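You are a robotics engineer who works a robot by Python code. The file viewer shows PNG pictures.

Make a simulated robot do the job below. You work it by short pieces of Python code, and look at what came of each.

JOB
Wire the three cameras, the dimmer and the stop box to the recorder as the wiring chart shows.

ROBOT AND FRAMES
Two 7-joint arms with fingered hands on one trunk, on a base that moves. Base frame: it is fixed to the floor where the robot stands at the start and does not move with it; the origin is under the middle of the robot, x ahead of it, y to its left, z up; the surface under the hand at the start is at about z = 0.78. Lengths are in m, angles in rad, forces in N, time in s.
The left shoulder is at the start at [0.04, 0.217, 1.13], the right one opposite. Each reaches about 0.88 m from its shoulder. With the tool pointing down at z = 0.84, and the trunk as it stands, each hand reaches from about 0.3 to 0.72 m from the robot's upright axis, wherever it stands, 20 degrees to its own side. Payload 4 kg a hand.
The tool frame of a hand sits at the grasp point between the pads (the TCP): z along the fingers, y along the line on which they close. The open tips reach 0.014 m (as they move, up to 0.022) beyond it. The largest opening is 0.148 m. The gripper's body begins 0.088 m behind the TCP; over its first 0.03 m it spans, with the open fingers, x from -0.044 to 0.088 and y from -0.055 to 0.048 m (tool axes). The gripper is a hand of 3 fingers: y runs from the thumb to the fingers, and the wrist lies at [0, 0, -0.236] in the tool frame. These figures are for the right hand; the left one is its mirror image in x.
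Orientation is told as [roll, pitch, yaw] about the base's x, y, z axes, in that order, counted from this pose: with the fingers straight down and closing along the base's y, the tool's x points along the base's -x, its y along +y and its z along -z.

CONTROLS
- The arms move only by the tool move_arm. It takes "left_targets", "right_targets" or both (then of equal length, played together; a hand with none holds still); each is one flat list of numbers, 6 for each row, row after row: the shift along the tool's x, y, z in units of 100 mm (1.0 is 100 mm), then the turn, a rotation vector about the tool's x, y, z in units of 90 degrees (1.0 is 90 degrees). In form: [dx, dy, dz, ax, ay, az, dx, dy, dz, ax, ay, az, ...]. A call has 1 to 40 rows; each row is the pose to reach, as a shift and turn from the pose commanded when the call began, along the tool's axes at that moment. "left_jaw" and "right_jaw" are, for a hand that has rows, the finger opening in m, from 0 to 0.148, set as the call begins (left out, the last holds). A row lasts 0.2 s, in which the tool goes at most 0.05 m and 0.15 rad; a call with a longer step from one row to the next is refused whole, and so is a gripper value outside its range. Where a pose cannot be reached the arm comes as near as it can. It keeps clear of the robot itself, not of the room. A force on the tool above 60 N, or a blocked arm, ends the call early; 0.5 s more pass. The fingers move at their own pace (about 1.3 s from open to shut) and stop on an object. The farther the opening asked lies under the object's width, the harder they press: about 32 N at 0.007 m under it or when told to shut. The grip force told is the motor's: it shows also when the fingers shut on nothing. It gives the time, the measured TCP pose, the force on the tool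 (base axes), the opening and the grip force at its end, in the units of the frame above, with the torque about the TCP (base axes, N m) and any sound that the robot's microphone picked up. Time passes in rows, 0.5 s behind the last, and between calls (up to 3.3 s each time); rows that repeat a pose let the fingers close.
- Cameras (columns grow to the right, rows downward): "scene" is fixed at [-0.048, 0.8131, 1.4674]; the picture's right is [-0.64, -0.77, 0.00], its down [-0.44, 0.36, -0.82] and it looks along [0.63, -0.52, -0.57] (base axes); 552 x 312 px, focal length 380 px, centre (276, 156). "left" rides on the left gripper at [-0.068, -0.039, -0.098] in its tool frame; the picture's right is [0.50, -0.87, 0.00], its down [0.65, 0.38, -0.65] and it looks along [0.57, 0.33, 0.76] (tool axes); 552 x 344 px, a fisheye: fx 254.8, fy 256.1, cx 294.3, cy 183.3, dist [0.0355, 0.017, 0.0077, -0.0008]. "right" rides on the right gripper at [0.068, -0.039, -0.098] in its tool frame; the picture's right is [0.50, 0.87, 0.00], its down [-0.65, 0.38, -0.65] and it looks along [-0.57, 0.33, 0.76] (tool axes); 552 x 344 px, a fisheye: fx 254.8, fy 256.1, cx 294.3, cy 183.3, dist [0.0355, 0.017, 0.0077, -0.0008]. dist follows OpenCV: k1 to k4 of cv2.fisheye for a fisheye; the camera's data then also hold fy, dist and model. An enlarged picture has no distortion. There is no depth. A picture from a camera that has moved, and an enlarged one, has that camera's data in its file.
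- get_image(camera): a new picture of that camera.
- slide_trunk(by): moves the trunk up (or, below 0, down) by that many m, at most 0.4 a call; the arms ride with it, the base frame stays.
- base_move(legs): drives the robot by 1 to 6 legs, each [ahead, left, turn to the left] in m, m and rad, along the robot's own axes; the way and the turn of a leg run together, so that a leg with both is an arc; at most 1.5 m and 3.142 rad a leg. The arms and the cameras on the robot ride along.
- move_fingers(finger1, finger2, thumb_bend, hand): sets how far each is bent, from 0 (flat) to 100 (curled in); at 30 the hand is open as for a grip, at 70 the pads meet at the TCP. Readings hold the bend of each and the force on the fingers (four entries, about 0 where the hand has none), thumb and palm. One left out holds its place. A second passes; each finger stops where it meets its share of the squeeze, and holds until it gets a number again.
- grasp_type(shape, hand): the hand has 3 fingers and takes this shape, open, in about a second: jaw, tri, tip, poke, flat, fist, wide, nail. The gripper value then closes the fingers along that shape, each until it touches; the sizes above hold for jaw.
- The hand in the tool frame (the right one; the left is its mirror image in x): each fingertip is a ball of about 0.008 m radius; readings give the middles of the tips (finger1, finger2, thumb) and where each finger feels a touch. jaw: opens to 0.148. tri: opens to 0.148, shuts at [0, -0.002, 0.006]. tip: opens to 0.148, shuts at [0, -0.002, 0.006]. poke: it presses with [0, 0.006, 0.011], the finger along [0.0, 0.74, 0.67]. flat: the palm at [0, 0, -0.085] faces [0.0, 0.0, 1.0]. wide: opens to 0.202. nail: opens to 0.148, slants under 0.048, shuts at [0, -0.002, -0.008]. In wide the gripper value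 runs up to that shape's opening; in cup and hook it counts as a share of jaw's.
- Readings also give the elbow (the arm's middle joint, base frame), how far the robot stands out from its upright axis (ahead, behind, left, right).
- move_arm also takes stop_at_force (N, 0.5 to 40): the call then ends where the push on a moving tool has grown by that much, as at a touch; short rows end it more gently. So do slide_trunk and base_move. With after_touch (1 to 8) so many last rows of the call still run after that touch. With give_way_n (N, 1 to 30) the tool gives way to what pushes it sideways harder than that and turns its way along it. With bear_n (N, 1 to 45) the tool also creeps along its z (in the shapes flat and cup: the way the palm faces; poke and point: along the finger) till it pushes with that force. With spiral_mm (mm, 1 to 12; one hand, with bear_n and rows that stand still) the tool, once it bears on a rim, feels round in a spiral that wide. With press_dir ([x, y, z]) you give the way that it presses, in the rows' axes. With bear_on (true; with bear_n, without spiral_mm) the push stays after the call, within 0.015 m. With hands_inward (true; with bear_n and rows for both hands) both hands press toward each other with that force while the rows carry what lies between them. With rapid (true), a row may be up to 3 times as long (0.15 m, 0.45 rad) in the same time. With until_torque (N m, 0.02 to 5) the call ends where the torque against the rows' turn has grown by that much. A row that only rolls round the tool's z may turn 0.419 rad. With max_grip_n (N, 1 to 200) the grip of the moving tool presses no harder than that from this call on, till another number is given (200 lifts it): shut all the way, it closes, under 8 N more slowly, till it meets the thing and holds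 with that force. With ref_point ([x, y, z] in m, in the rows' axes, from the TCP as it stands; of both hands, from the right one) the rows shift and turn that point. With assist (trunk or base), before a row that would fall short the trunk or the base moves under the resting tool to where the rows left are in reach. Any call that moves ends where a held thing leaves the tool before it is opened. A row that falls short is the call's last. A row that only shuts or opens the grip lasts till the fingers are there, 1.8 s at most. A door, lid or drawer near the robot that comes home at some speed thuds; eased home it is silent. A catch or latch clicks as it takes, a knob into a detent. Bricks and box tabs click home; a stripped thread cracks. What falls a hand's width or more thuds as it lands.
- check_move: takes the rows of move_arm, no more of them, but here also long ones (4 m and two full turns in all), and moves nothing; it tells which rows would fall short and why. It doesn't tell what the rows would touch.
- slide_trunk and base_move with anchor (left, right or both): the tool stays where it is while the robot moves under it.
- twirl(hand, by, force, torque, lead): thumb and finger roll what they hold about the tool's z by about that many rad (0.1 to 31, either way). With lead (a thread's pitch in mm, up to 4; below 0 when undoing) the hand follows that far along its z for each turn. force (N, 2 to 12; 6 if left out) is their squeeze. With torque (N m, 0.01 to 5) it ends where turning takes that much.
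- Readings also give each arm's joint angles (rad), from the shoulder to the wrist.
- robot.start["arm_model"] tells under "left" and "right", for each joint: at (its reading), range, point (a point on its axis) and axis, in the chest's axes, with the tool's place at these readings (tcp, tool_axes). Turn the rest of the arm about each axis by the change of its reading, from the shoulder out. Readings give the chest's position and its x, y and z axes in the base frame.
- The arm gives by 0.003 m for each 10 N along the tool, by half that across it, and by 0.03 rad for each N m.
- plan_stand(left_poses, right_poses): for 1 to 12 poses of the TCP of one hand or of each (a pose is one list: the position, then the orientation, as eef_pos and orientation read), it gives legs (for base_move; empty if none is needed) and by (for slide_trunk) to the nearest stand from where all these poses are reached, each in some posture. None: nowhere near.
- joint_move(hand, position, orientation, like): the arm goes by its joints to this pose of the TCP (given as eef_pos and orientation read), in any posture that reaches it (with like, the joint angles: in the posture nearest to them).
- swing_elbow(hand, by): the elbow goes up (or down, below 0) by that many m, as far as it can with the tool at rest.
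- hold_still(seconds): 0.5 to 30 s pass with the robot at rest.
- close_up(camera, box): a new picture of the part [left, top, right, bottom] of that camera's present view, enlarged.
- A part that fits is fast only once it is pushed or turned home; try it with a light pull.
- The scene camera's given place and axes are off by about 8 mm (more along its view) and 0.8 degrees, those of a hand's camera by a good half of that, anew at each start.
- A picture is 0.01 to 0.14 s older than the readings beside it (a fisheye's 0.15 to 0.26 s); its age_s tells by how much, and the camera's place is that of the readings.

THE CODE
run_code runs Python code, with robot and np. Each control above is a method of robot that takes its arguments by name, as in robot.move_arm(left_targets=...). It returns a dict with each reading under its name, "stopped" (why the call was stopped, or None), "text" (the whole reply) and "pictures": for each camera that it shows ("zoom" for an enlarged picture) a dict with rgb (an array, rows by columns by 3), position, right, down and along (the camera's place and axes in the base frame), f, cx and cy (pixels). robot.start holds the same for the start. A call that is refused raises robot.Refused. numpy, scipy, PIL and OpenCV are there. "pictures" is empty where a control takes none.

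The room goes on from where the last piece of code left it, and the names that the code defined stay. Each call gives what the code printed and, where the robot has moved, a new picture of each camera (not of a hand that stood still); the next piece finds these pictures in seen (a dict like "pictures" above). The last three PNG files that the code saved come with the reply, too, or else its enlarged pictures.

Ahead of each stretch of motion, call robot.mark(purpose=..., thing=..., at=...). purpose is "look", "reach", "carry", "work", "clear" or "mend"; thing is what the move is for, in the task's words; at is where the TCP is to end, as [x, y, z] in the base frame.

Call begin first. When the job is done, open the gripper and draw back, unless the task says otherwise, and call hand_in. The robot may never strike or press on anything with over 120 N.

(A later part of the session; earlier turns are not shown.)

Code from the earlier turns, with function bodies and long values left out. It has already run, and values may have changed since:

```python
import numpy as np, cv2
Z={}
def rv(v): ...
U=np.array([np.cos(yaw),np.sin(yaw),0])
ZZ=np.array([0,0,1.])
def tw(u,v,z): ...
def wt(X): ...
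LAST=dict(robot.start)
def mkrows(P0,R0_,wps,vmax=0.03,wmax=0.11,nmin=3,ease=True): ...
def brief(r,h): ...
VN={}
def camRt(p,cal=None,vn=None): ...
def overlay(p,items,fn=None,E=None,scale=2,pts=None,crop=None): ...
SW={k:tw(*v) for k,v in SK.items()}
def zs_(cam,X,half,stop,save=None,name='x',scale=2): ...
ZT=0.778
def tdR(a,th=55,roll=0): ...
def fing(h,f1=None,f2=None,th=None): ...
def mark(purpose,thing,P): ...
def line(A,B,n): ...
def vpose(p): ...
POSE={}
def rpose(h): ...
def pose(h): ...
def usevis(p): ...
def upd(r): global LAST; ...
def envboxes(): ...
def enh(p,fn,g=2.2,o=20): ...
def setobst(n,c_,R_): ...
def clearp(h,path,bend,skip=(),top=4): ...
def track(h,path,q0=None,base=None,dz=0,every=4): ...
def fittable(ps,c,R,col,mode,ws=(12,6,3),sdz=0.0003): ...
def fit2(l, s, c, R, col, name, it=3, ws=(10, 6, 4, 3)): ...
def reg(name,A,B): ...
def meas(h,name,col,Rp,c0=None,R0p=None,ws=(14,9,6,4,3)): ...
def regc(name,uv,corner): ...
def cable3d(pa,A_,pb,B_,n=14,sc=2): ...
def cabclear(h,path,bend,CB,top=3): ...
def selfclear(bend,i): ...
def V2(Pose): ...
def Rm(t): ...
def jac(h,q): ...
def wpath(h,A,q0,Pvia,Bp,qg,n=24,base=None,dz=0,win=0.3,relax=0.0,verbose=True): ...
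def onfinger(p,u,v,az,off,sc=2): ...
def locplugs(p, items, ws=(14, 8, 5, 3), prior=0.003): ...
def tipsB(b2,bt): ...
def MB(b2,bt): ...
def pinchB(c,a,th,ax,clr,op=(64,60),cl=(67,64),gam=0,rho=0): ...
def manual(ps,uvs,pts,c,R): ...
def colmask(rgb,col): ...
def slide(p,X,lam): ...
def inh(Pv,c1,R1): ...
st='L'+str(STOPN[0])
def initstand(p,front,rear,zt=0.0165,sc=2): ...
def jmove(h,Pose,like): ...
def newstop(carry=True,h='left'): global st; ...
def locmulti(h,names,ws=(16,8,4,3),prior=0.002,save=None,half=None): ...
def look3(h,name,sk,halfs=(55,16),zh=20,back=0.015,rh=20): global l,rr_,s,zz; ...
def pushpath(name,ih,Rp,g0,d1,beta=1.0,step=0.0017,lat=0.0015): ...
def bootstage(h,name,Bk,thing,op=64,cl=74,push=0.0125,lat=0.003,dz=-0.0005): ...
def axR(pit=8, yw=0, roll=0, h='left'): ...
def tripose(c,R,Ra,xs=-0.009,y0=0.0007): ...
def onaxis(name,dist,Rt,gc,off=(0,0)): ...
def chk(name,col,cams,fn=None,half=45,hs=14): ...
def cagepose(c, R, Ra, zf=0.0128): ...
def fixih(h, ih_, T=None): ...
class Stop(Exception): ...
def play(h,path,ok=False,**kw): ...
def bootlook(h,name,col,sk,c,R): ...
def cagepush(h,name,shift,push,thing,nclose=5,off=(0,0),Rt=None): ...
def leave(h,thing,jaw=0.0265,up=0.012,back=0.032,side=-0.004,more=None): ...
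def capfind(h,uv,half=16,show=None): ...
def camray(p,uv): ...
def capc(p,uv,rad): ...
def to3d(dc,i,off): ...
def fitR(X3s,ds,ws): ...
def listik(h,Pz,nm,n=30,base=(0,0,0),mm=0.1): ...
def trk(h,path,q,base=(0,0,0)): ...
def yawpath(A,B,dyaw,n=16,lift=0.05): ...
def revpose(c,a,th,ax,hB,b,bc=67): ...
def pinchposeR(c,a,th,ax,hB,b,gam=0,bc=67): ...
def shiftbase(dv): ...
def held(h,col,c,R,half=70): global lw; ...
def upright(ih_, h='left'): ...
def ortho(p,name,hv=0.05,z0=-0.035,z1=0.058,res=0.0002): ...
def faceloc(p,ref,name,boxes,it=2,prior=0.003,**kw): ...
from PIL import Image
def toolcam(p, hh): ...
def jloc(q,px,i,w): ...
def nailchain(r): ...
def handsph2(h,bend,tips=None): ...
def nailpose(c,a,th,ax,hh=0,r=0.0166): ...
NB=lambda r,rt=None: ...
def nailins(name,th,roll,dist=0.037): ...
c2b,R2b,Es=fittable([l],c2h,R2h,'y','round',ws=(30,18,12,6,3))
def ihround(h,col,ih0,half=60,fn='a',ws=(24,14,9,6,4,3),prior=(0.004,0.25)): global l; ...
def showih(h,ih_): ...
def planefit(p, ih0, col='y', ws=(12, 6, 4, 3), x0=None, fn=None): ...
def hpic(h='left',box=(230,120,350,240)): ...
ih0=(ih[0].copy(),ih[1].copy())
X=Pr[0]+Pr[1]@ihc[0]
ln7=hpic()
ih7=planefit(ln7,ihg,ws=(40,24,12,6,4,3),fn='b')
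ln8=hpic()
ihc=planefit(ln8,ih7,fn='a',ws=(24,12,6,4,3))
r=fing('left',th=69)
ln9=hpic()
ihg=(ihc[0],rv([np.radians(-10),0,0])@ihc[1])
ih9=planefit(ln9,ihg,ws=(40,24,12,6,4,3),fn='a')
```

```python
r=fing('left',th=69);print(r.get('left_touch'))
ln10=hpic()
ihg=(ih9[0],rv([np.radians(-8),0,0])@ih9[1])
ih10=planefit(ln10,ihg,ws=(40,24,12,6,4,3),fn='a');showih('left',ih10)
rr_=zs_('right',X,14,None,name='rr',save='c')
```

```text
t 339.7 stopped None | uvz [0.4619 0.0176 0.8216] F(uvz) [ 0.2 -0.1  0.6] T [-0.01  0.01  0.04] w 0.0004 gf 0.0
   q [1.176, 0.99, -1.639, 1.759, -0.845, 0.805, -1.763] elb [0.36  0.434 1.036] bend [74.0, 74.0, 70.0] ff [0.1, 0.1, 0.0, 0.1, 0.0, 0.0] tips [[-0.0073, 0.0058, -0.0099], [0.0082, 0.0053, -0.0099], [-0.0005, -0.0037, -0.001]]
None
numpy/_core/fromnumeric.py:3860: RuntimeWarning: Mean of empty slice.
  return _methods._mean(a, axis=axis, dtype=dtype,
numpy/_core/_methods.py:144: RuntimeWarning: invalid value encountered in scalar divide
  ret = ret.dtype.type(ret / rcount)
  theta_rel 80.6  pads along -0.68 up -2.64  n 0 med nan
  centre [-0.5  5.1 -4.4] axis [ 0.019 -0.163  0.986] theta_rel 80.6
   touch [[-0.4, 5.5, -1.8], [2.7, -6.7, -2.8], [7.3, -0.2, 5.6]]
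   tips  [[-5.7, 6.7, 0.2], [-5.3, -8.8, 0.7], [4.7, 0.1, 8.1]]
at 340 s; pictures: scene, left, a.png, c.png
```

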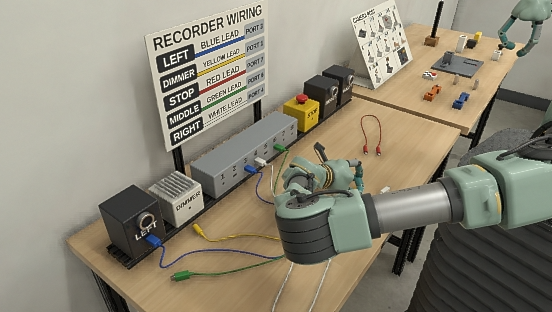

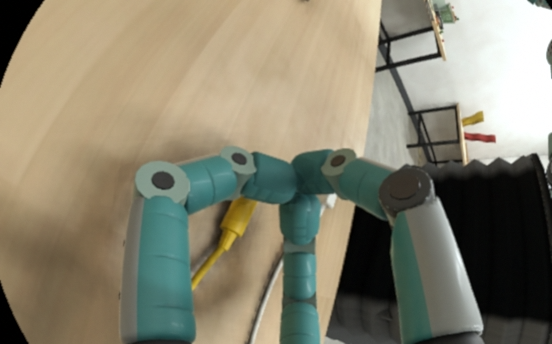

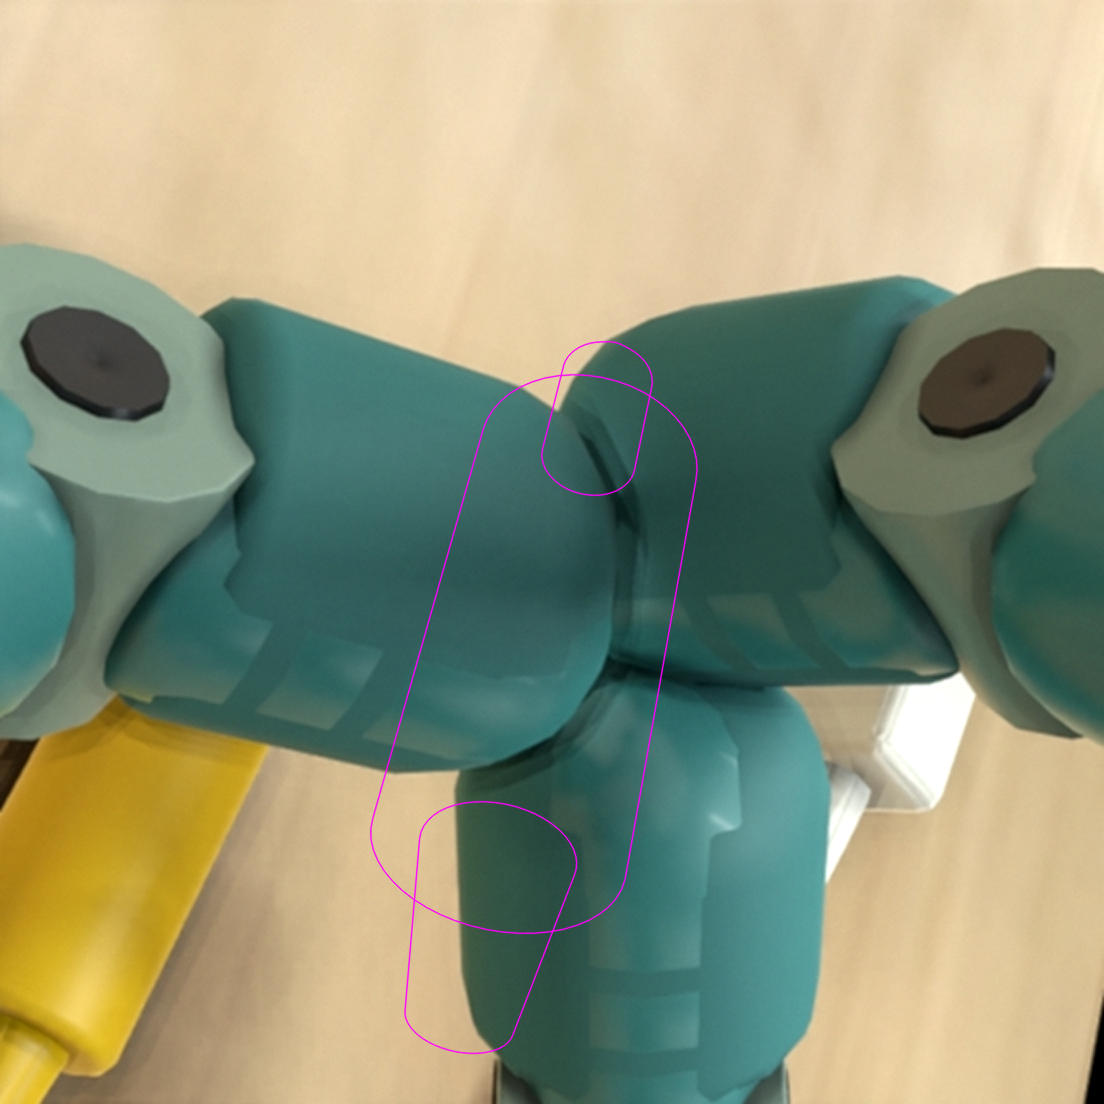

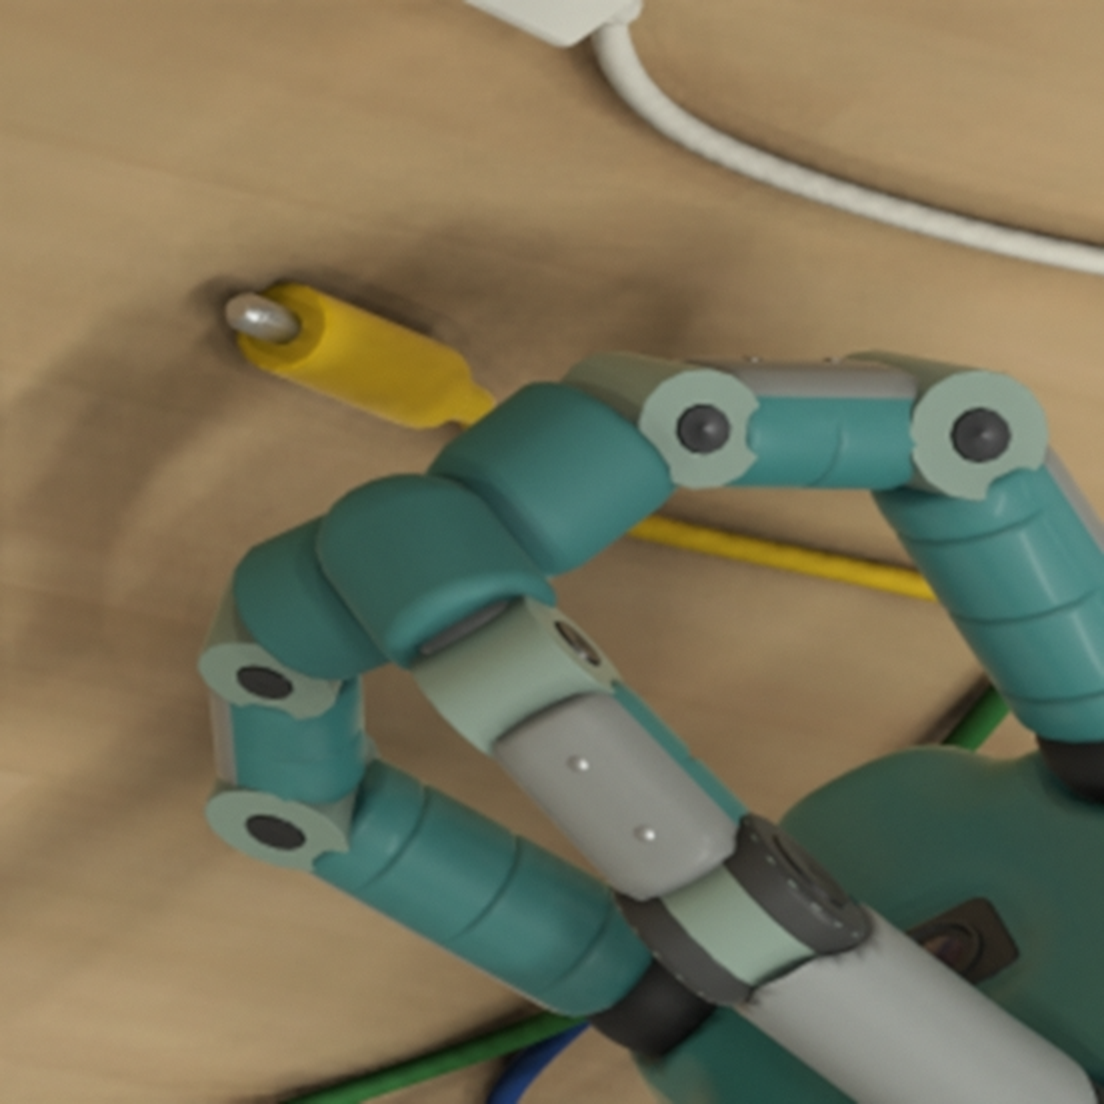

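```python
newstop(True,'left')
c0=tw(0.462,0.03,ZT+0.0065)
l=zs_('left',c0,70,st,name='l');rr_=zs_('right',c0,16,None,name='rr');s=zs_('scene',c0,20,'S',name='s')
overlay(enh(l,None,1.3,5),[(c0,R2b,'y')],'a');overlay(enh(rr_,None,1.3,5),[(c0,R2b,'y')],'b')
zs_('scene',tw(0.80,0.15,0.93),110,'S',name='tmp',save='c')
```

```text
at 340 s; pictures: a.png, b.png, c.png
```

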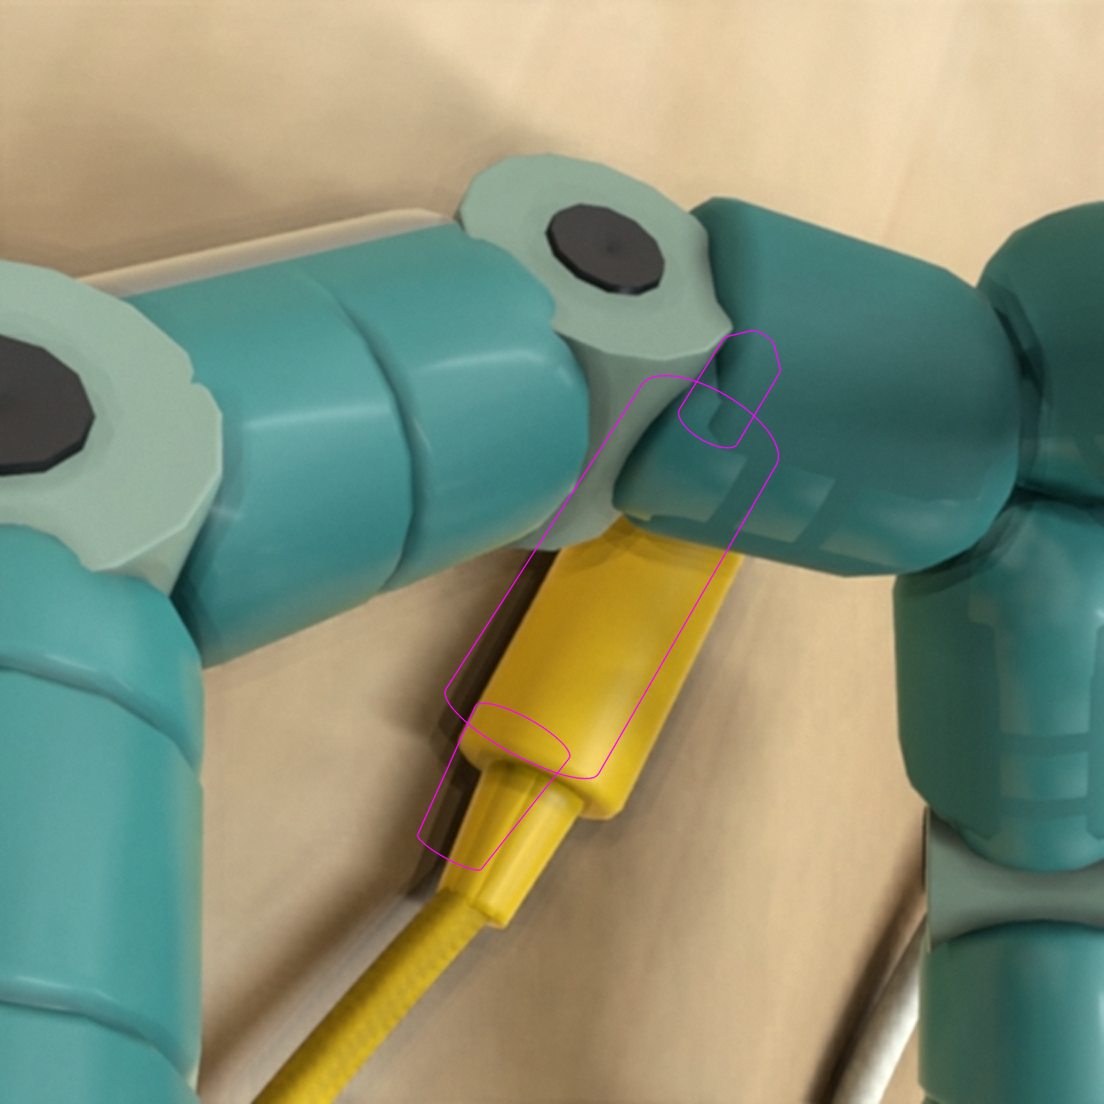

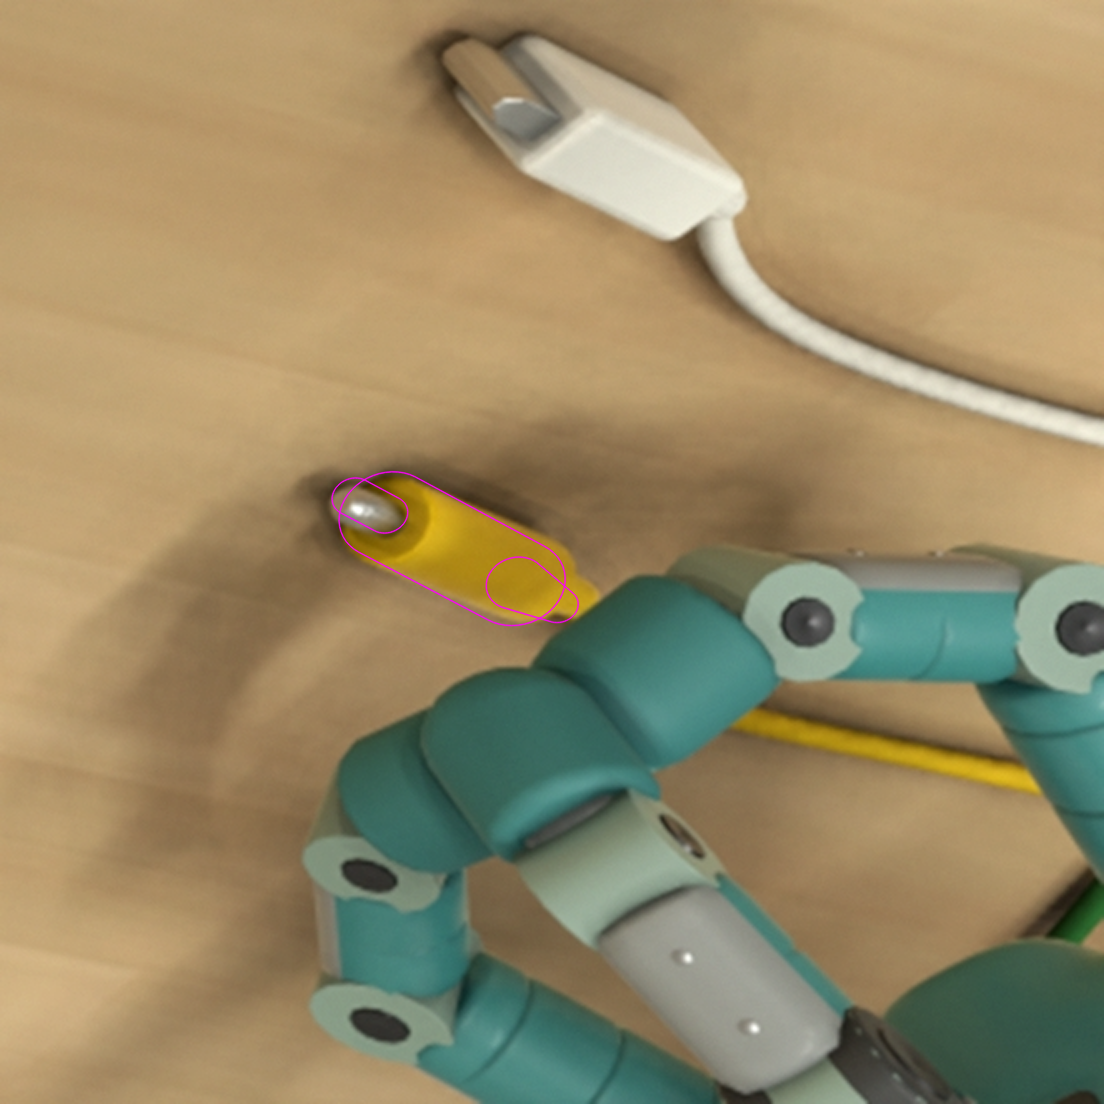

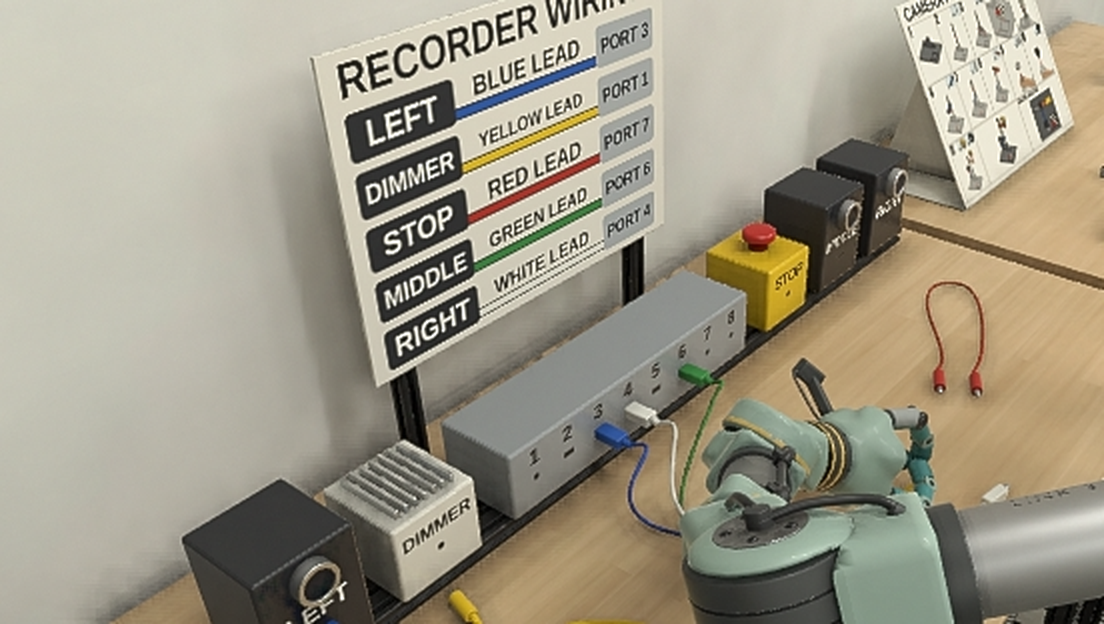

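```python
c2,R2,Es=fittable([l],c0+tw(-0.001,0.004,0),R2b,'y','round',ws=(50,30,18,12,6,3))
overlay(enh(l,None,1.3,5),[(c2,R2,'y')],'a',Es[0])
_=fittable([rr_],c2,R2,'y','round',ws=(16,8,4,3))
chs=Z['tmp']
def ray(p,px,scale=2):
    o,C=camRt(p);d=C@np.array([((px[0]+0.5)/scale-0.5-p['cx'])/p['f'],((px[1]+0.5)/scale-0.5-p['cy'])/p['f'],1]);return o,d/np.linalg.norm(d)
for nm,px in(('BL',(378,387)),('BR',(664,222)),('TL',(312,57)),('postL',(404,375)),('postR',(632,242))):
    o,d=ray(chs,px);print(nm,[wt(o+d*((u_-o@U)/(d@U))).round(3) for u_ in(0.80,0.82,0.84,0.86)])
chr_=zs_('right',tw(0.82,0.05,0.93),60,None,name='chr',save='b')
```

```text
table fit uvz [0.4605 0.0328 0.7852] yaw -99.1 dz 0.0 n [110] med 0.48
  table fit uvz [0.4616 0.0307 0.7852] yaw -98.3 dz 0.0 n [69] med 0.19
BL [array([0.8  , 0.365, 0.952]), array([0.82 , 0.352, 0.936]), array([0.84 , 0.338, 0.92 ]), array([0.86 , 0.325, 0.905])]
BR [array([ 0.8  , -0.02 ,  0.954]), array([ 0.82 , -0.046,  0.938]), array([ 0.84 , -0.071,  0.923]), array([ 0.86 , -0.096,  0.907])]
TL [array([0.8  , 0.365, 1.227]), array([0.82 , 0.352, 1.22 ]), array([0.84 , 0.338, 1.212]), array([0.86 , 0.325, 1.205])]
postL [array([0.8  , 0.337, 0.949]), array([0.82 , 0.323, 0.933]), array([0.84 , 0.309, 0.918]), array([0.86 , 0.295, 0.902])]
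postR [array([0.8  , 0.033, 0.952]), array([0.82 , 0.01 , 0.936]), array([ 0.84 , -0.014,  0.921]), array([ 0.86 , -0.037,  0.905])]
at 340 s; pictures: a.png, b.png
```

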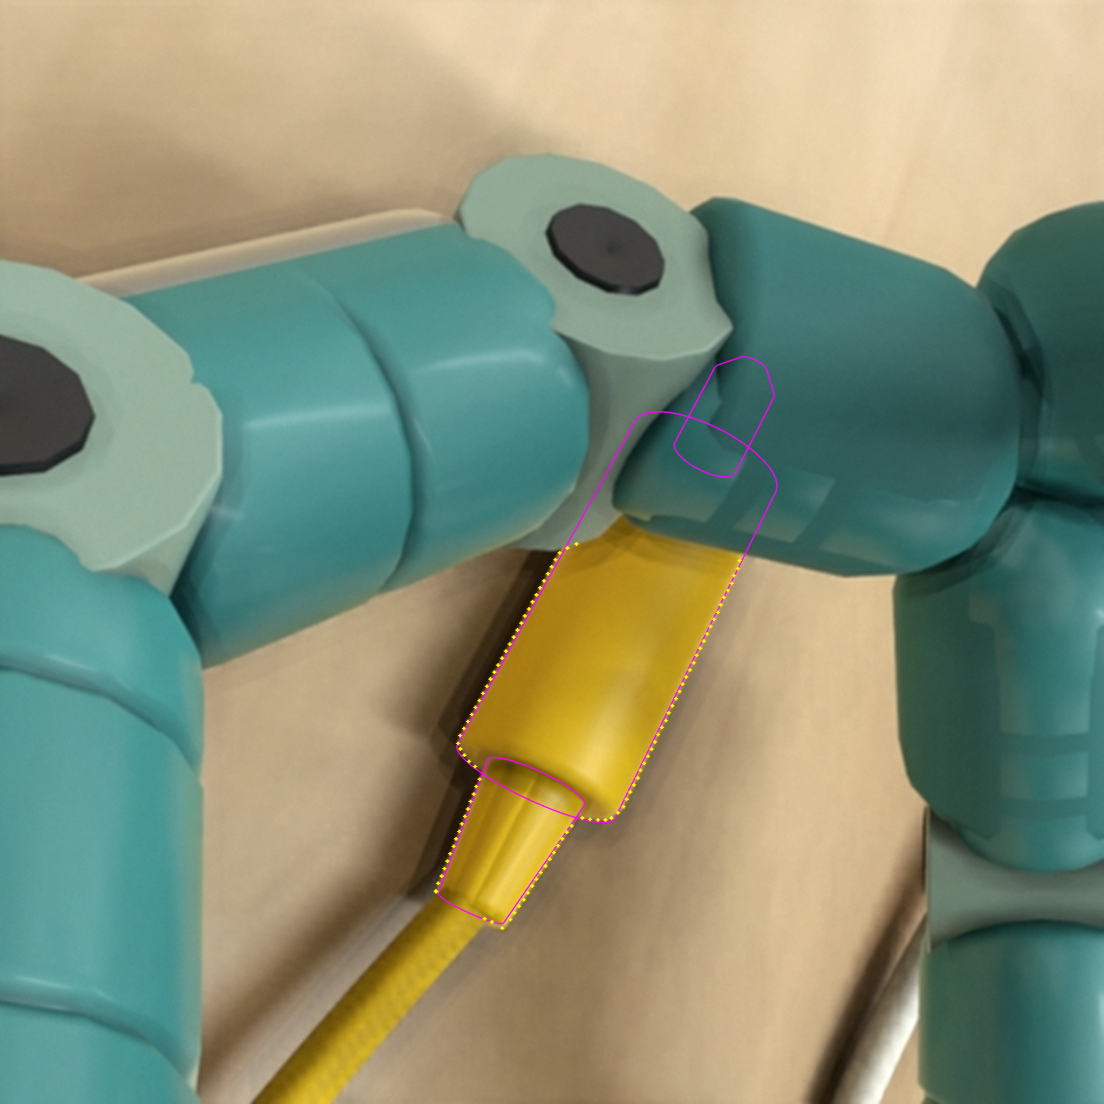

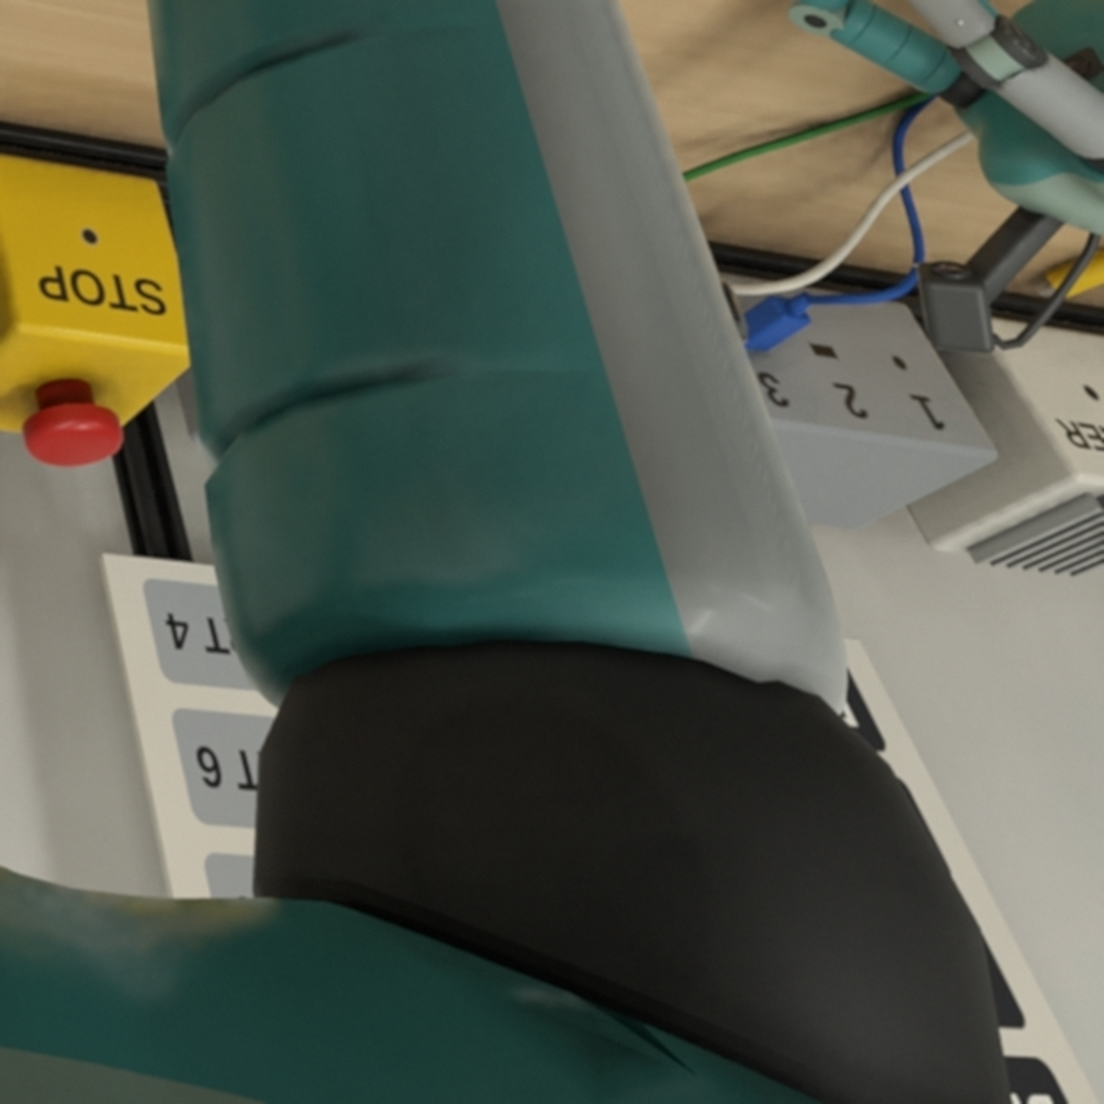

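```python
def tri2(a_,b_):
    (o1,d1),(o2,d2)=a_,b_;t=np.linalg.lstsq(np.stack([d1,-d2],1),o2-o1,rcond=None)[0];p1,p2=o1+d1*t[0],o2+d2*t[1];return wt((p1+p2)/2).round(4),round(np.linalg.norm(p1-p2)*1000,1)
print('BR',tri2(ray(chs,(664,222)),ray(chr_,(104,553))))
print('BL',tri2(ray(chs,(378,387)),ray(chr_,(862,641))))
print('button top',tri2(ray(chs,(759,231)),ray(chr_,(74,445))))
o,d=ray(chr_,(24,432));o2,d2=ray(chr_,(123,435));print('button dia',np.linalg.norm(d-d2)*np.linalg.norm(tw(0.76,-0.153,0.9)-o))
```

```text
BR (array([ 0.8592, -0.0956,  0.9053]), np.float64(4.4))
BL (array([0.8598, 0.325 , 0.9038]), np.float64(1.9))
button top (array([ 0.7666, -0.1551,  0.9001]), np.float64(0.6))
button dia 0.03908866982606326
at 340 s; pictures: none, as the robot has not moved
```

```python
_eb=envboxes if envboxes.__name__=='envboxes' else _eb
def envboxes2():
    B=_eb();B['chart']=([0.853,-0.1,0.0],[0.9,0.33,1.25]);B['wall']=([0.875,-1,0],[1.0,1.5,2]);B['button']=([0.745,-0.175,0],[0.787,-0.133,0.902]);return B
envboxes=envboxes2
o,C=camRt(l);VN[st][:3]+=C.T@(-ZZ*0.0011)      # the touch showed the table 1.1 mm nearer
c2,R2,Es=fittable([l],c2,R2,'y','round',ws=(18,12,6,3));usevis(l);a2=R2[:,0];setobst('y2',c2,R2)
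def nailpick(c,a,thing,th=28,ax=-0.008,via=True):
    Pk=nailpose(c,a,th,ax,hh=-0.0012);P0,R0_=pose('left')
    path=mkrows(P0,R0_,[(Pk[0]+ZZ*0.014,Pk[1])],vmax=0.005,wmax=0.1) if via else []
    path+=[(Pk[0]+ZZ*x_,Pk[1]) for x_ in([0.0105,0.007,0.0045,0.003,0.002,0.001,0,-0.001,-0.002,-0.003])]
    return path
path=nailpick(c2,a2,'');print(len(path));clearp('left',path[:-10],NB(0.019));track('left',path)
```

```text
table fit uvz [0.4613 0.0329 0.7852] yaw -98.8 dz 0.0 n [109] med 0.38
  visual-read tcp mm [-0.9 -0.7 -1.2] [ 0.12  0.02 -0.11]
18
   plugs mm: [('y2', 3.9, 'f2tip', 7), ('w2', 39.9, 'f2dip', 0), ('in6', 127.1, 'cam', 0), ('in4', 141.3, 'cam', 0)]
   clearance mm: [('table', np.float64(11.8), 'f1dist', 7), ('rec', np.float64(151.2), 'cam', 0), ('rail', np.float64(183.9), 'cam', 0)]
    3 [ 1.45  0.93 -1.94  1.88 -1.21  0.66 -1.22] elb [0.38 0.42 1.09] m 0.63 dq 0.22
    7 [ 1.68  0.8  -2.16  1.97 -1.64  0.71 -0.66] elb [0.41 0.38 1.14] m 0.40 dq 0.05
    11 [ 1.65  0.79 -2.17  1.96 -1.66  0.69 -0.65] elb [0.41 0.37 1.14] m 0.40 dq 0.00
    15 [ 1.64  0.79 -2.17  1.95 -1.66  0.69 -0.65] elb [0.41 0.37 1.13] m 0.40 dq 0.00
    17 [ 1.64  0.78 -2.17  1.95 -1.66  0.68 -0.65] elb [0.41 0.37 1.13] m 0.40 dq 0.00
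at 340 s; pictures: none, as the robot has not moved
```

```python
mark('mend',"yellow lead's other plug",path[-4][0])
r=play('left',path,ok=True,left_jaw=0.022,max_grip_n=200,stop_at_force=2.5)
print(r['left_shape'],r.get('left_touch'))
newstop(True,'left');l=zs_('left',c2,60,st,name='l')
c3,R3,Es=fittable([l],c2,R2,'y','round',ws=(30,18,12,6,3))
overlay(enh(l,None,1.3,5),[(c3,R3,'y')],'a',Es[0])
def tiprep(l,c3,R3):
    Pv=vpose(l);Pr=rpose('left')
    for nm,arr in(('touch',LAST['left_touch']),('tips',LAST['left_fingertips'])):
        for t_ in arr:
            if t_ is not None:
                X=Pv[0]+Pv[1]@np.array(t_)-c3;print(nm,'along %.1f lat %.1f up %.1f'%(X@R3[:,0]*1000,X@np.cross(ZZ,R3[:,0])*1000,X[2]*1000),' read height %.1f'%(((Pr[0]+Pr[1]@np.array(t_))[2]-ZT)*1000))
tiprep(l,c3,R3)
```

```text
t 343.8 stopped stopped in row 18 (left hand): the force on the tool changed by as much as was asked; the commanded pose now lies on the row's line, as far along as the tool got | uvz [0.4637 0.03   0.785 ] F(uvz) [-0.6  0.   0.7] T [ 0.01  0.07 -0.02] w 0.0226 gf 0.0
   q [1.679, 0.796, -2.182, 1.97, -1.655, 0.684, -0.642] elb [0.408 0.373 1.138] bend [70.0, 70.0, 57.0] ff [0.0, 0.9, 0.1, 0.0, 0.1, 0.0] tips [[-0.0161, 0.0091, -0.0094], [0.0161, 0.009, -0.0078], [0.0002, -0.0194, -0.0083]]
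   > left joints allow a turn about the tool's z of: [2.269, -3.665]
   > stopped in row 18 (left hand): the force on the tool changed by as much as was asked; the commanded pose now lies on the row's line, as far along as the tool got
   err mm(uvz) [ 1.7 -2.   2.4] deg [ 0.25 -0.25 -0.36] rows 18
nail [None, [0.0166, 0.0154, -0.0011], None]
  table fit uvz [0.464  0.033  0.7852] yaw -98.8 dz 0.0 n [186] med 0.31
touch along -12.4 lat -16.7 up -8.1  read height 0.3
tips along -10.9 lat 16.0 up 2.3  read height 10.6
tips along -9.9 lat -16.2 up 0.8  read height 9.2
tips along 14.8 lat -0.2 up 14.7  read height 23.1
at 344 s; pictures: scene, left, a.png
```

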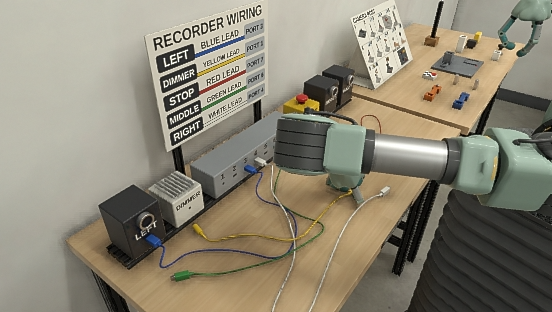

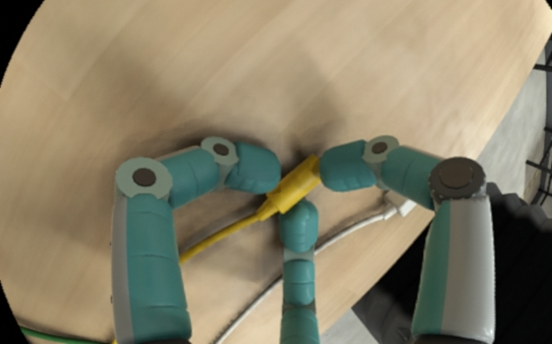

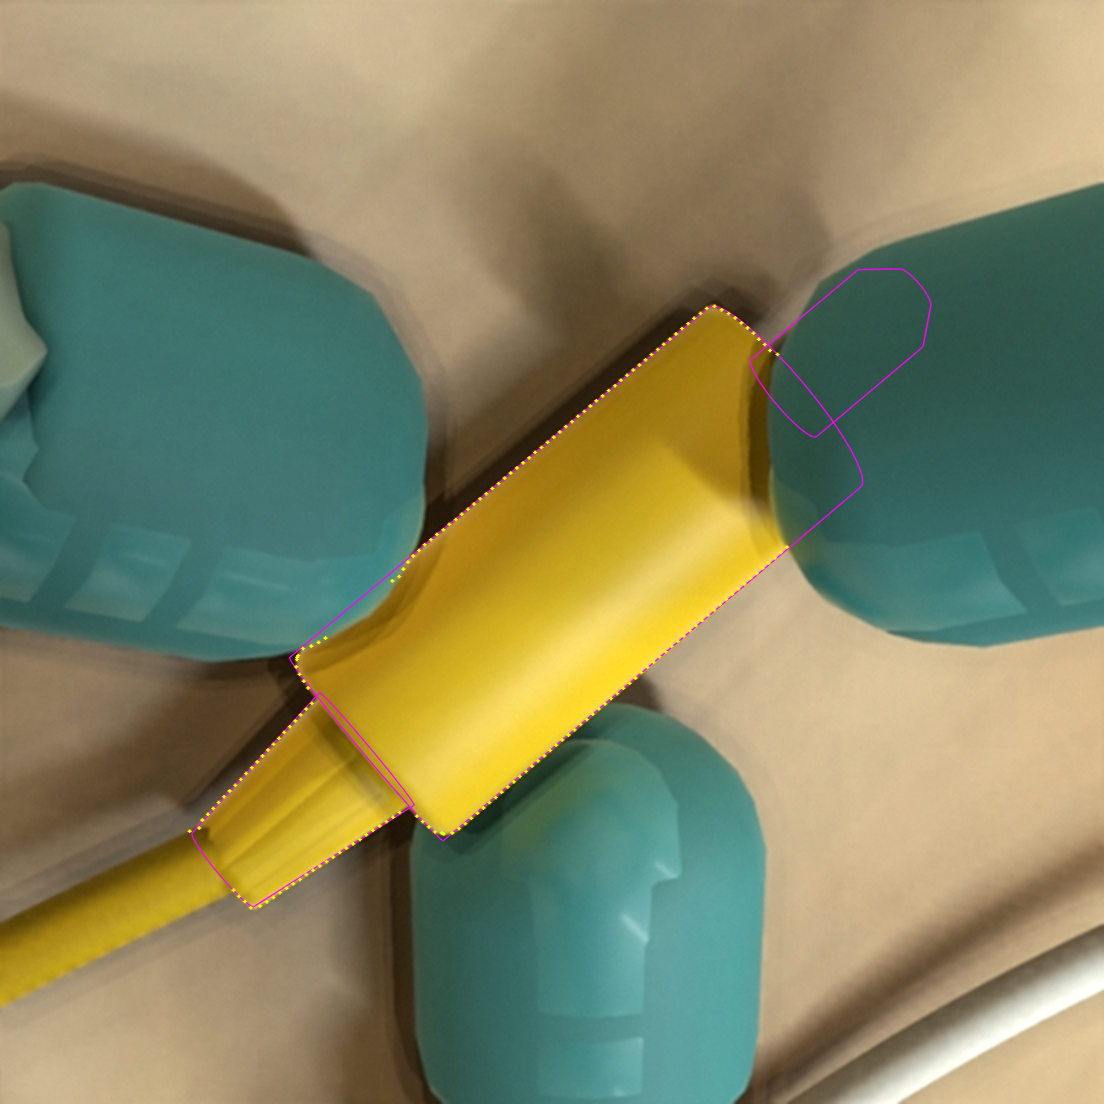

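```python
POSE.pop('left',None);P0,R0_=rpose('left')
A=(P0-ZZ*0.002,R0_)
r=play('left',[A]*4,ok=True,left_jaw=0.0,max_grip_n=5);print(r.get('left_touch'))
ih=(np.array([-0.0005,0.005,-0.0036]),ih0[1].copy())
lp=hpic();ih=planefit(lp,ih,ws=(40,24,12,6,4,3),fn='b');showih('left',ih)
ok_=min(r['left_finger forces'][:2])>2
if ok_:
    B=(P0+ZZ*0.011,R0_);mark('carry',"yellow lead's plug to port 1",SW[1]-U*0.03)
    r=play('left',line(A,B,3)+[B],ok=True,left_jaw=0.0,max_grip_n=16);print(r.get('left_touch'))
    lp=hpic();ihc=planefit(lp,(ih[0],rv([np.radians(-7),0,0])@ih[1]),ws=(40,24,12,6,4,3),fn='a');showih('left',ihc)
```

```text
t 345.1 stopped None | uvz [0.4622 0.0279 0.789 ] F(uvz) [-0.5 -3.2 11.1] T [-0.09  0.03  0.  ] w 0.0131 gf 3.6
   q [1.679, 0.792, -2.176, 1.969, -1.648, 0.686, -0.646] elb [0.412 0.373 1.138] bend [72.0, 71.0, 61.0] ff [0.0, 0.0, 0.0, 0.0, 11.5, 0.1] tips [[-0.0124, 0.0072, -0.0073], [0.0151, 0.0081, -0.0076], [-0.0004, -0.0131, -0.0082]]
   > left joints allow a turn about the tool's z of: [2.269, -3.665]
   err mm(uvz) [-1.4 -2.1  6. ] deg [ 0.12 -0.02  0.21] rows 4
[None, None, [0.0014, -0.0079, -0.0015]]
  theta_rel 29.6  pads along -4.14 up 0.87  n 142 med 0.37
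  centre [-0.5  4.6 -1.8] axis [ 0.019 -0.869  0.494] theta_rel 29.6
   touch [None, None, [11.1, -1.7, 5.9]]
   tips  [[-5.2, 11.8, 3.5], [-5.6, -15.7, 3.3], [12.2, 0.1, 14.3]]
at 345 s; pictures: scene, left, b.png
```

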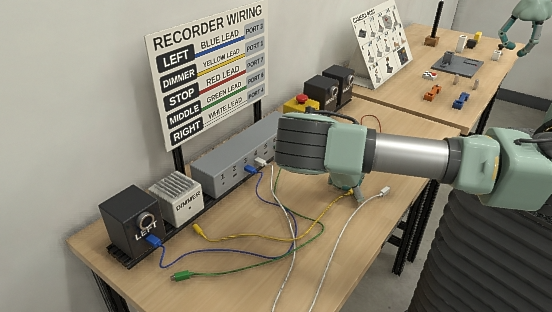

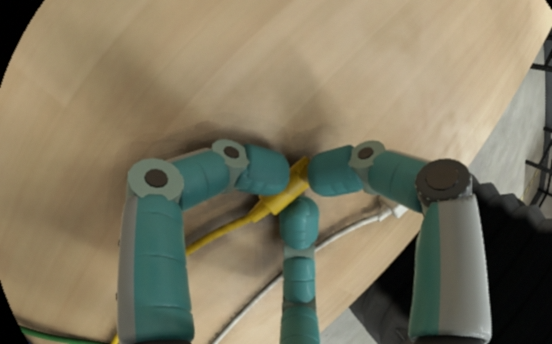

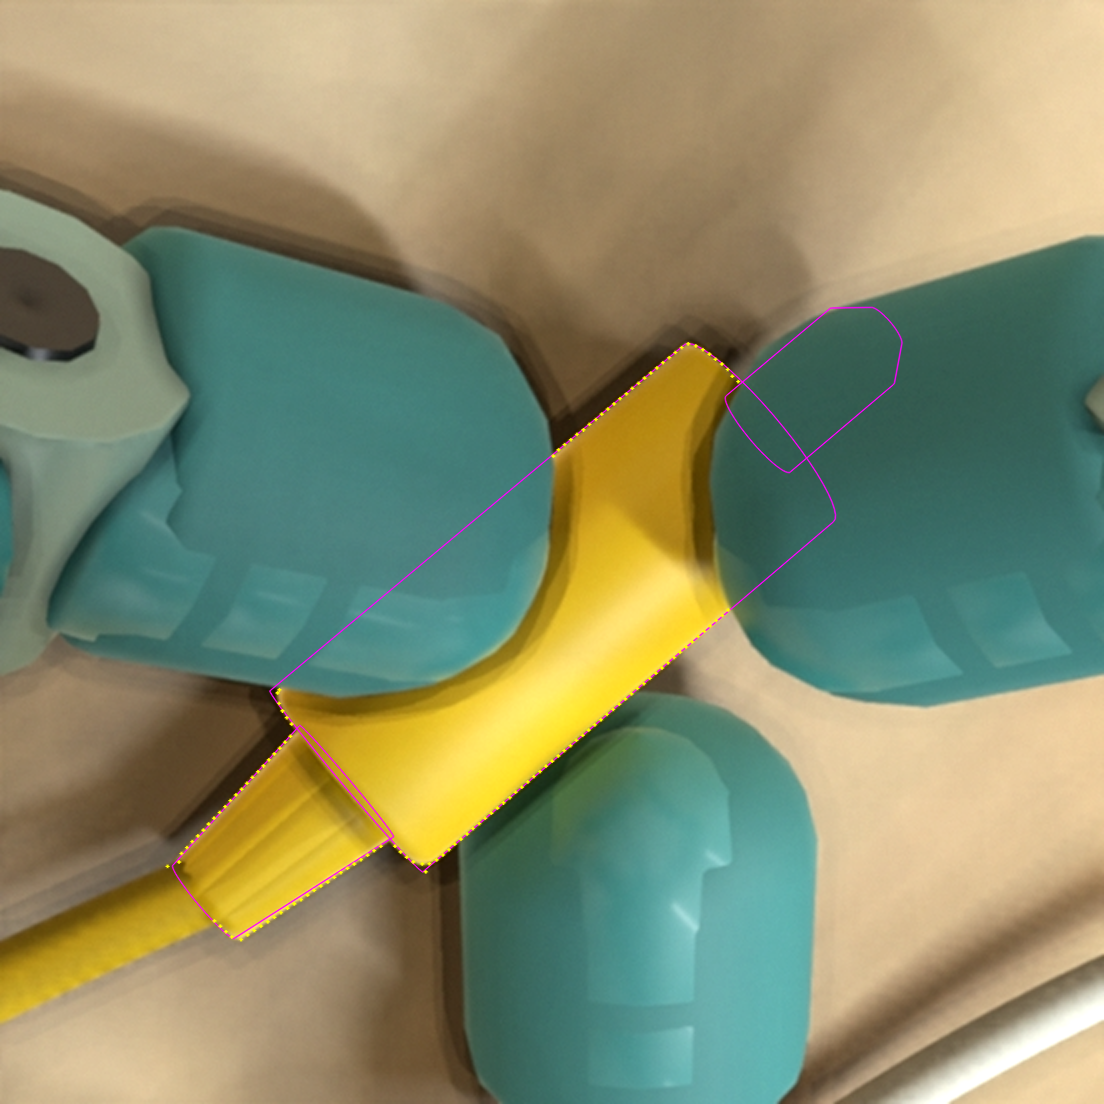

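```python
m=np.array([0,0.0078,-0.0046]);M0=A[0]+A[1]@m;Rn=tdR(a2,26);A2=(M0+a2*0.004+tw(-0.0007,0,0)-Rn@m,Rn)
mark('mend',"yellow lead's other plug",A2[0])
r=play('left',[(A[0]+ZZ*0.003,A[1]),(A2[0]+ZZ*0.003,Rn),(A2[0]+ZZ*0.001,Rn),A2],ok=True,left_jaw=0.021,max_grip_n=200);print(r.get('left_touch'))
lp=hpic();ih=planefit(lp,(np.array([0,0.0035,-0.003]),rv([np.radians(2),0,0])@ih0[1]),ws=(60,40,24,12,6,4,3),fn='b');showih('left',ih)
```

```text
t 346.6 stopped None | uvz [0.4605 0.0271 0.7856] F(uvz) [ 0.1 -0.   2.7] T [0.01 0.04 0.01] w 0.0218 gf 0.2
   q [1.695, 0.761, -2.194, 1.976, -1.696, 0.71, -0.581] elb [0.416 0.363 1.144] bend [70.0, 70.0, 57.0] ff [1.6, 1.8, 0.0, 0.0, 0.1, 0.0] tips [[-0.0162, 0.0091, -0.0096], [0.016, 0.0086, -0.0086], [0.0003, -0.0187, -0.0072]]
   > left joints allow a turn about the tool's z of: [2.269, -3.665]
   err mm(uvz) [-0.4  3.1 -3.1] deg [-0.27 -0.01 -0.39] rows 4
[[-0.0158, 0.0152, -0.002], [0.0154, 0.0146, -0.0013], None]
  theta_rel 26.8  pads along -3.13 up -0.15  n 202 med 0.56
  centre [ 0.   4.9 -3.3] axis [ 0.019 -0.892  0.451] theta_rel 26.8
   touch [[-8.9, 15.6, -5.8], [-7.4, -15.5, -6.2], None]
   tips  [[-6.9, 16.1, 3.7], [-5.3, -16.1, 3.1], [19.4, 0.1, 14.1]]
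at 347 s; pictures: scene, left, b.png
```

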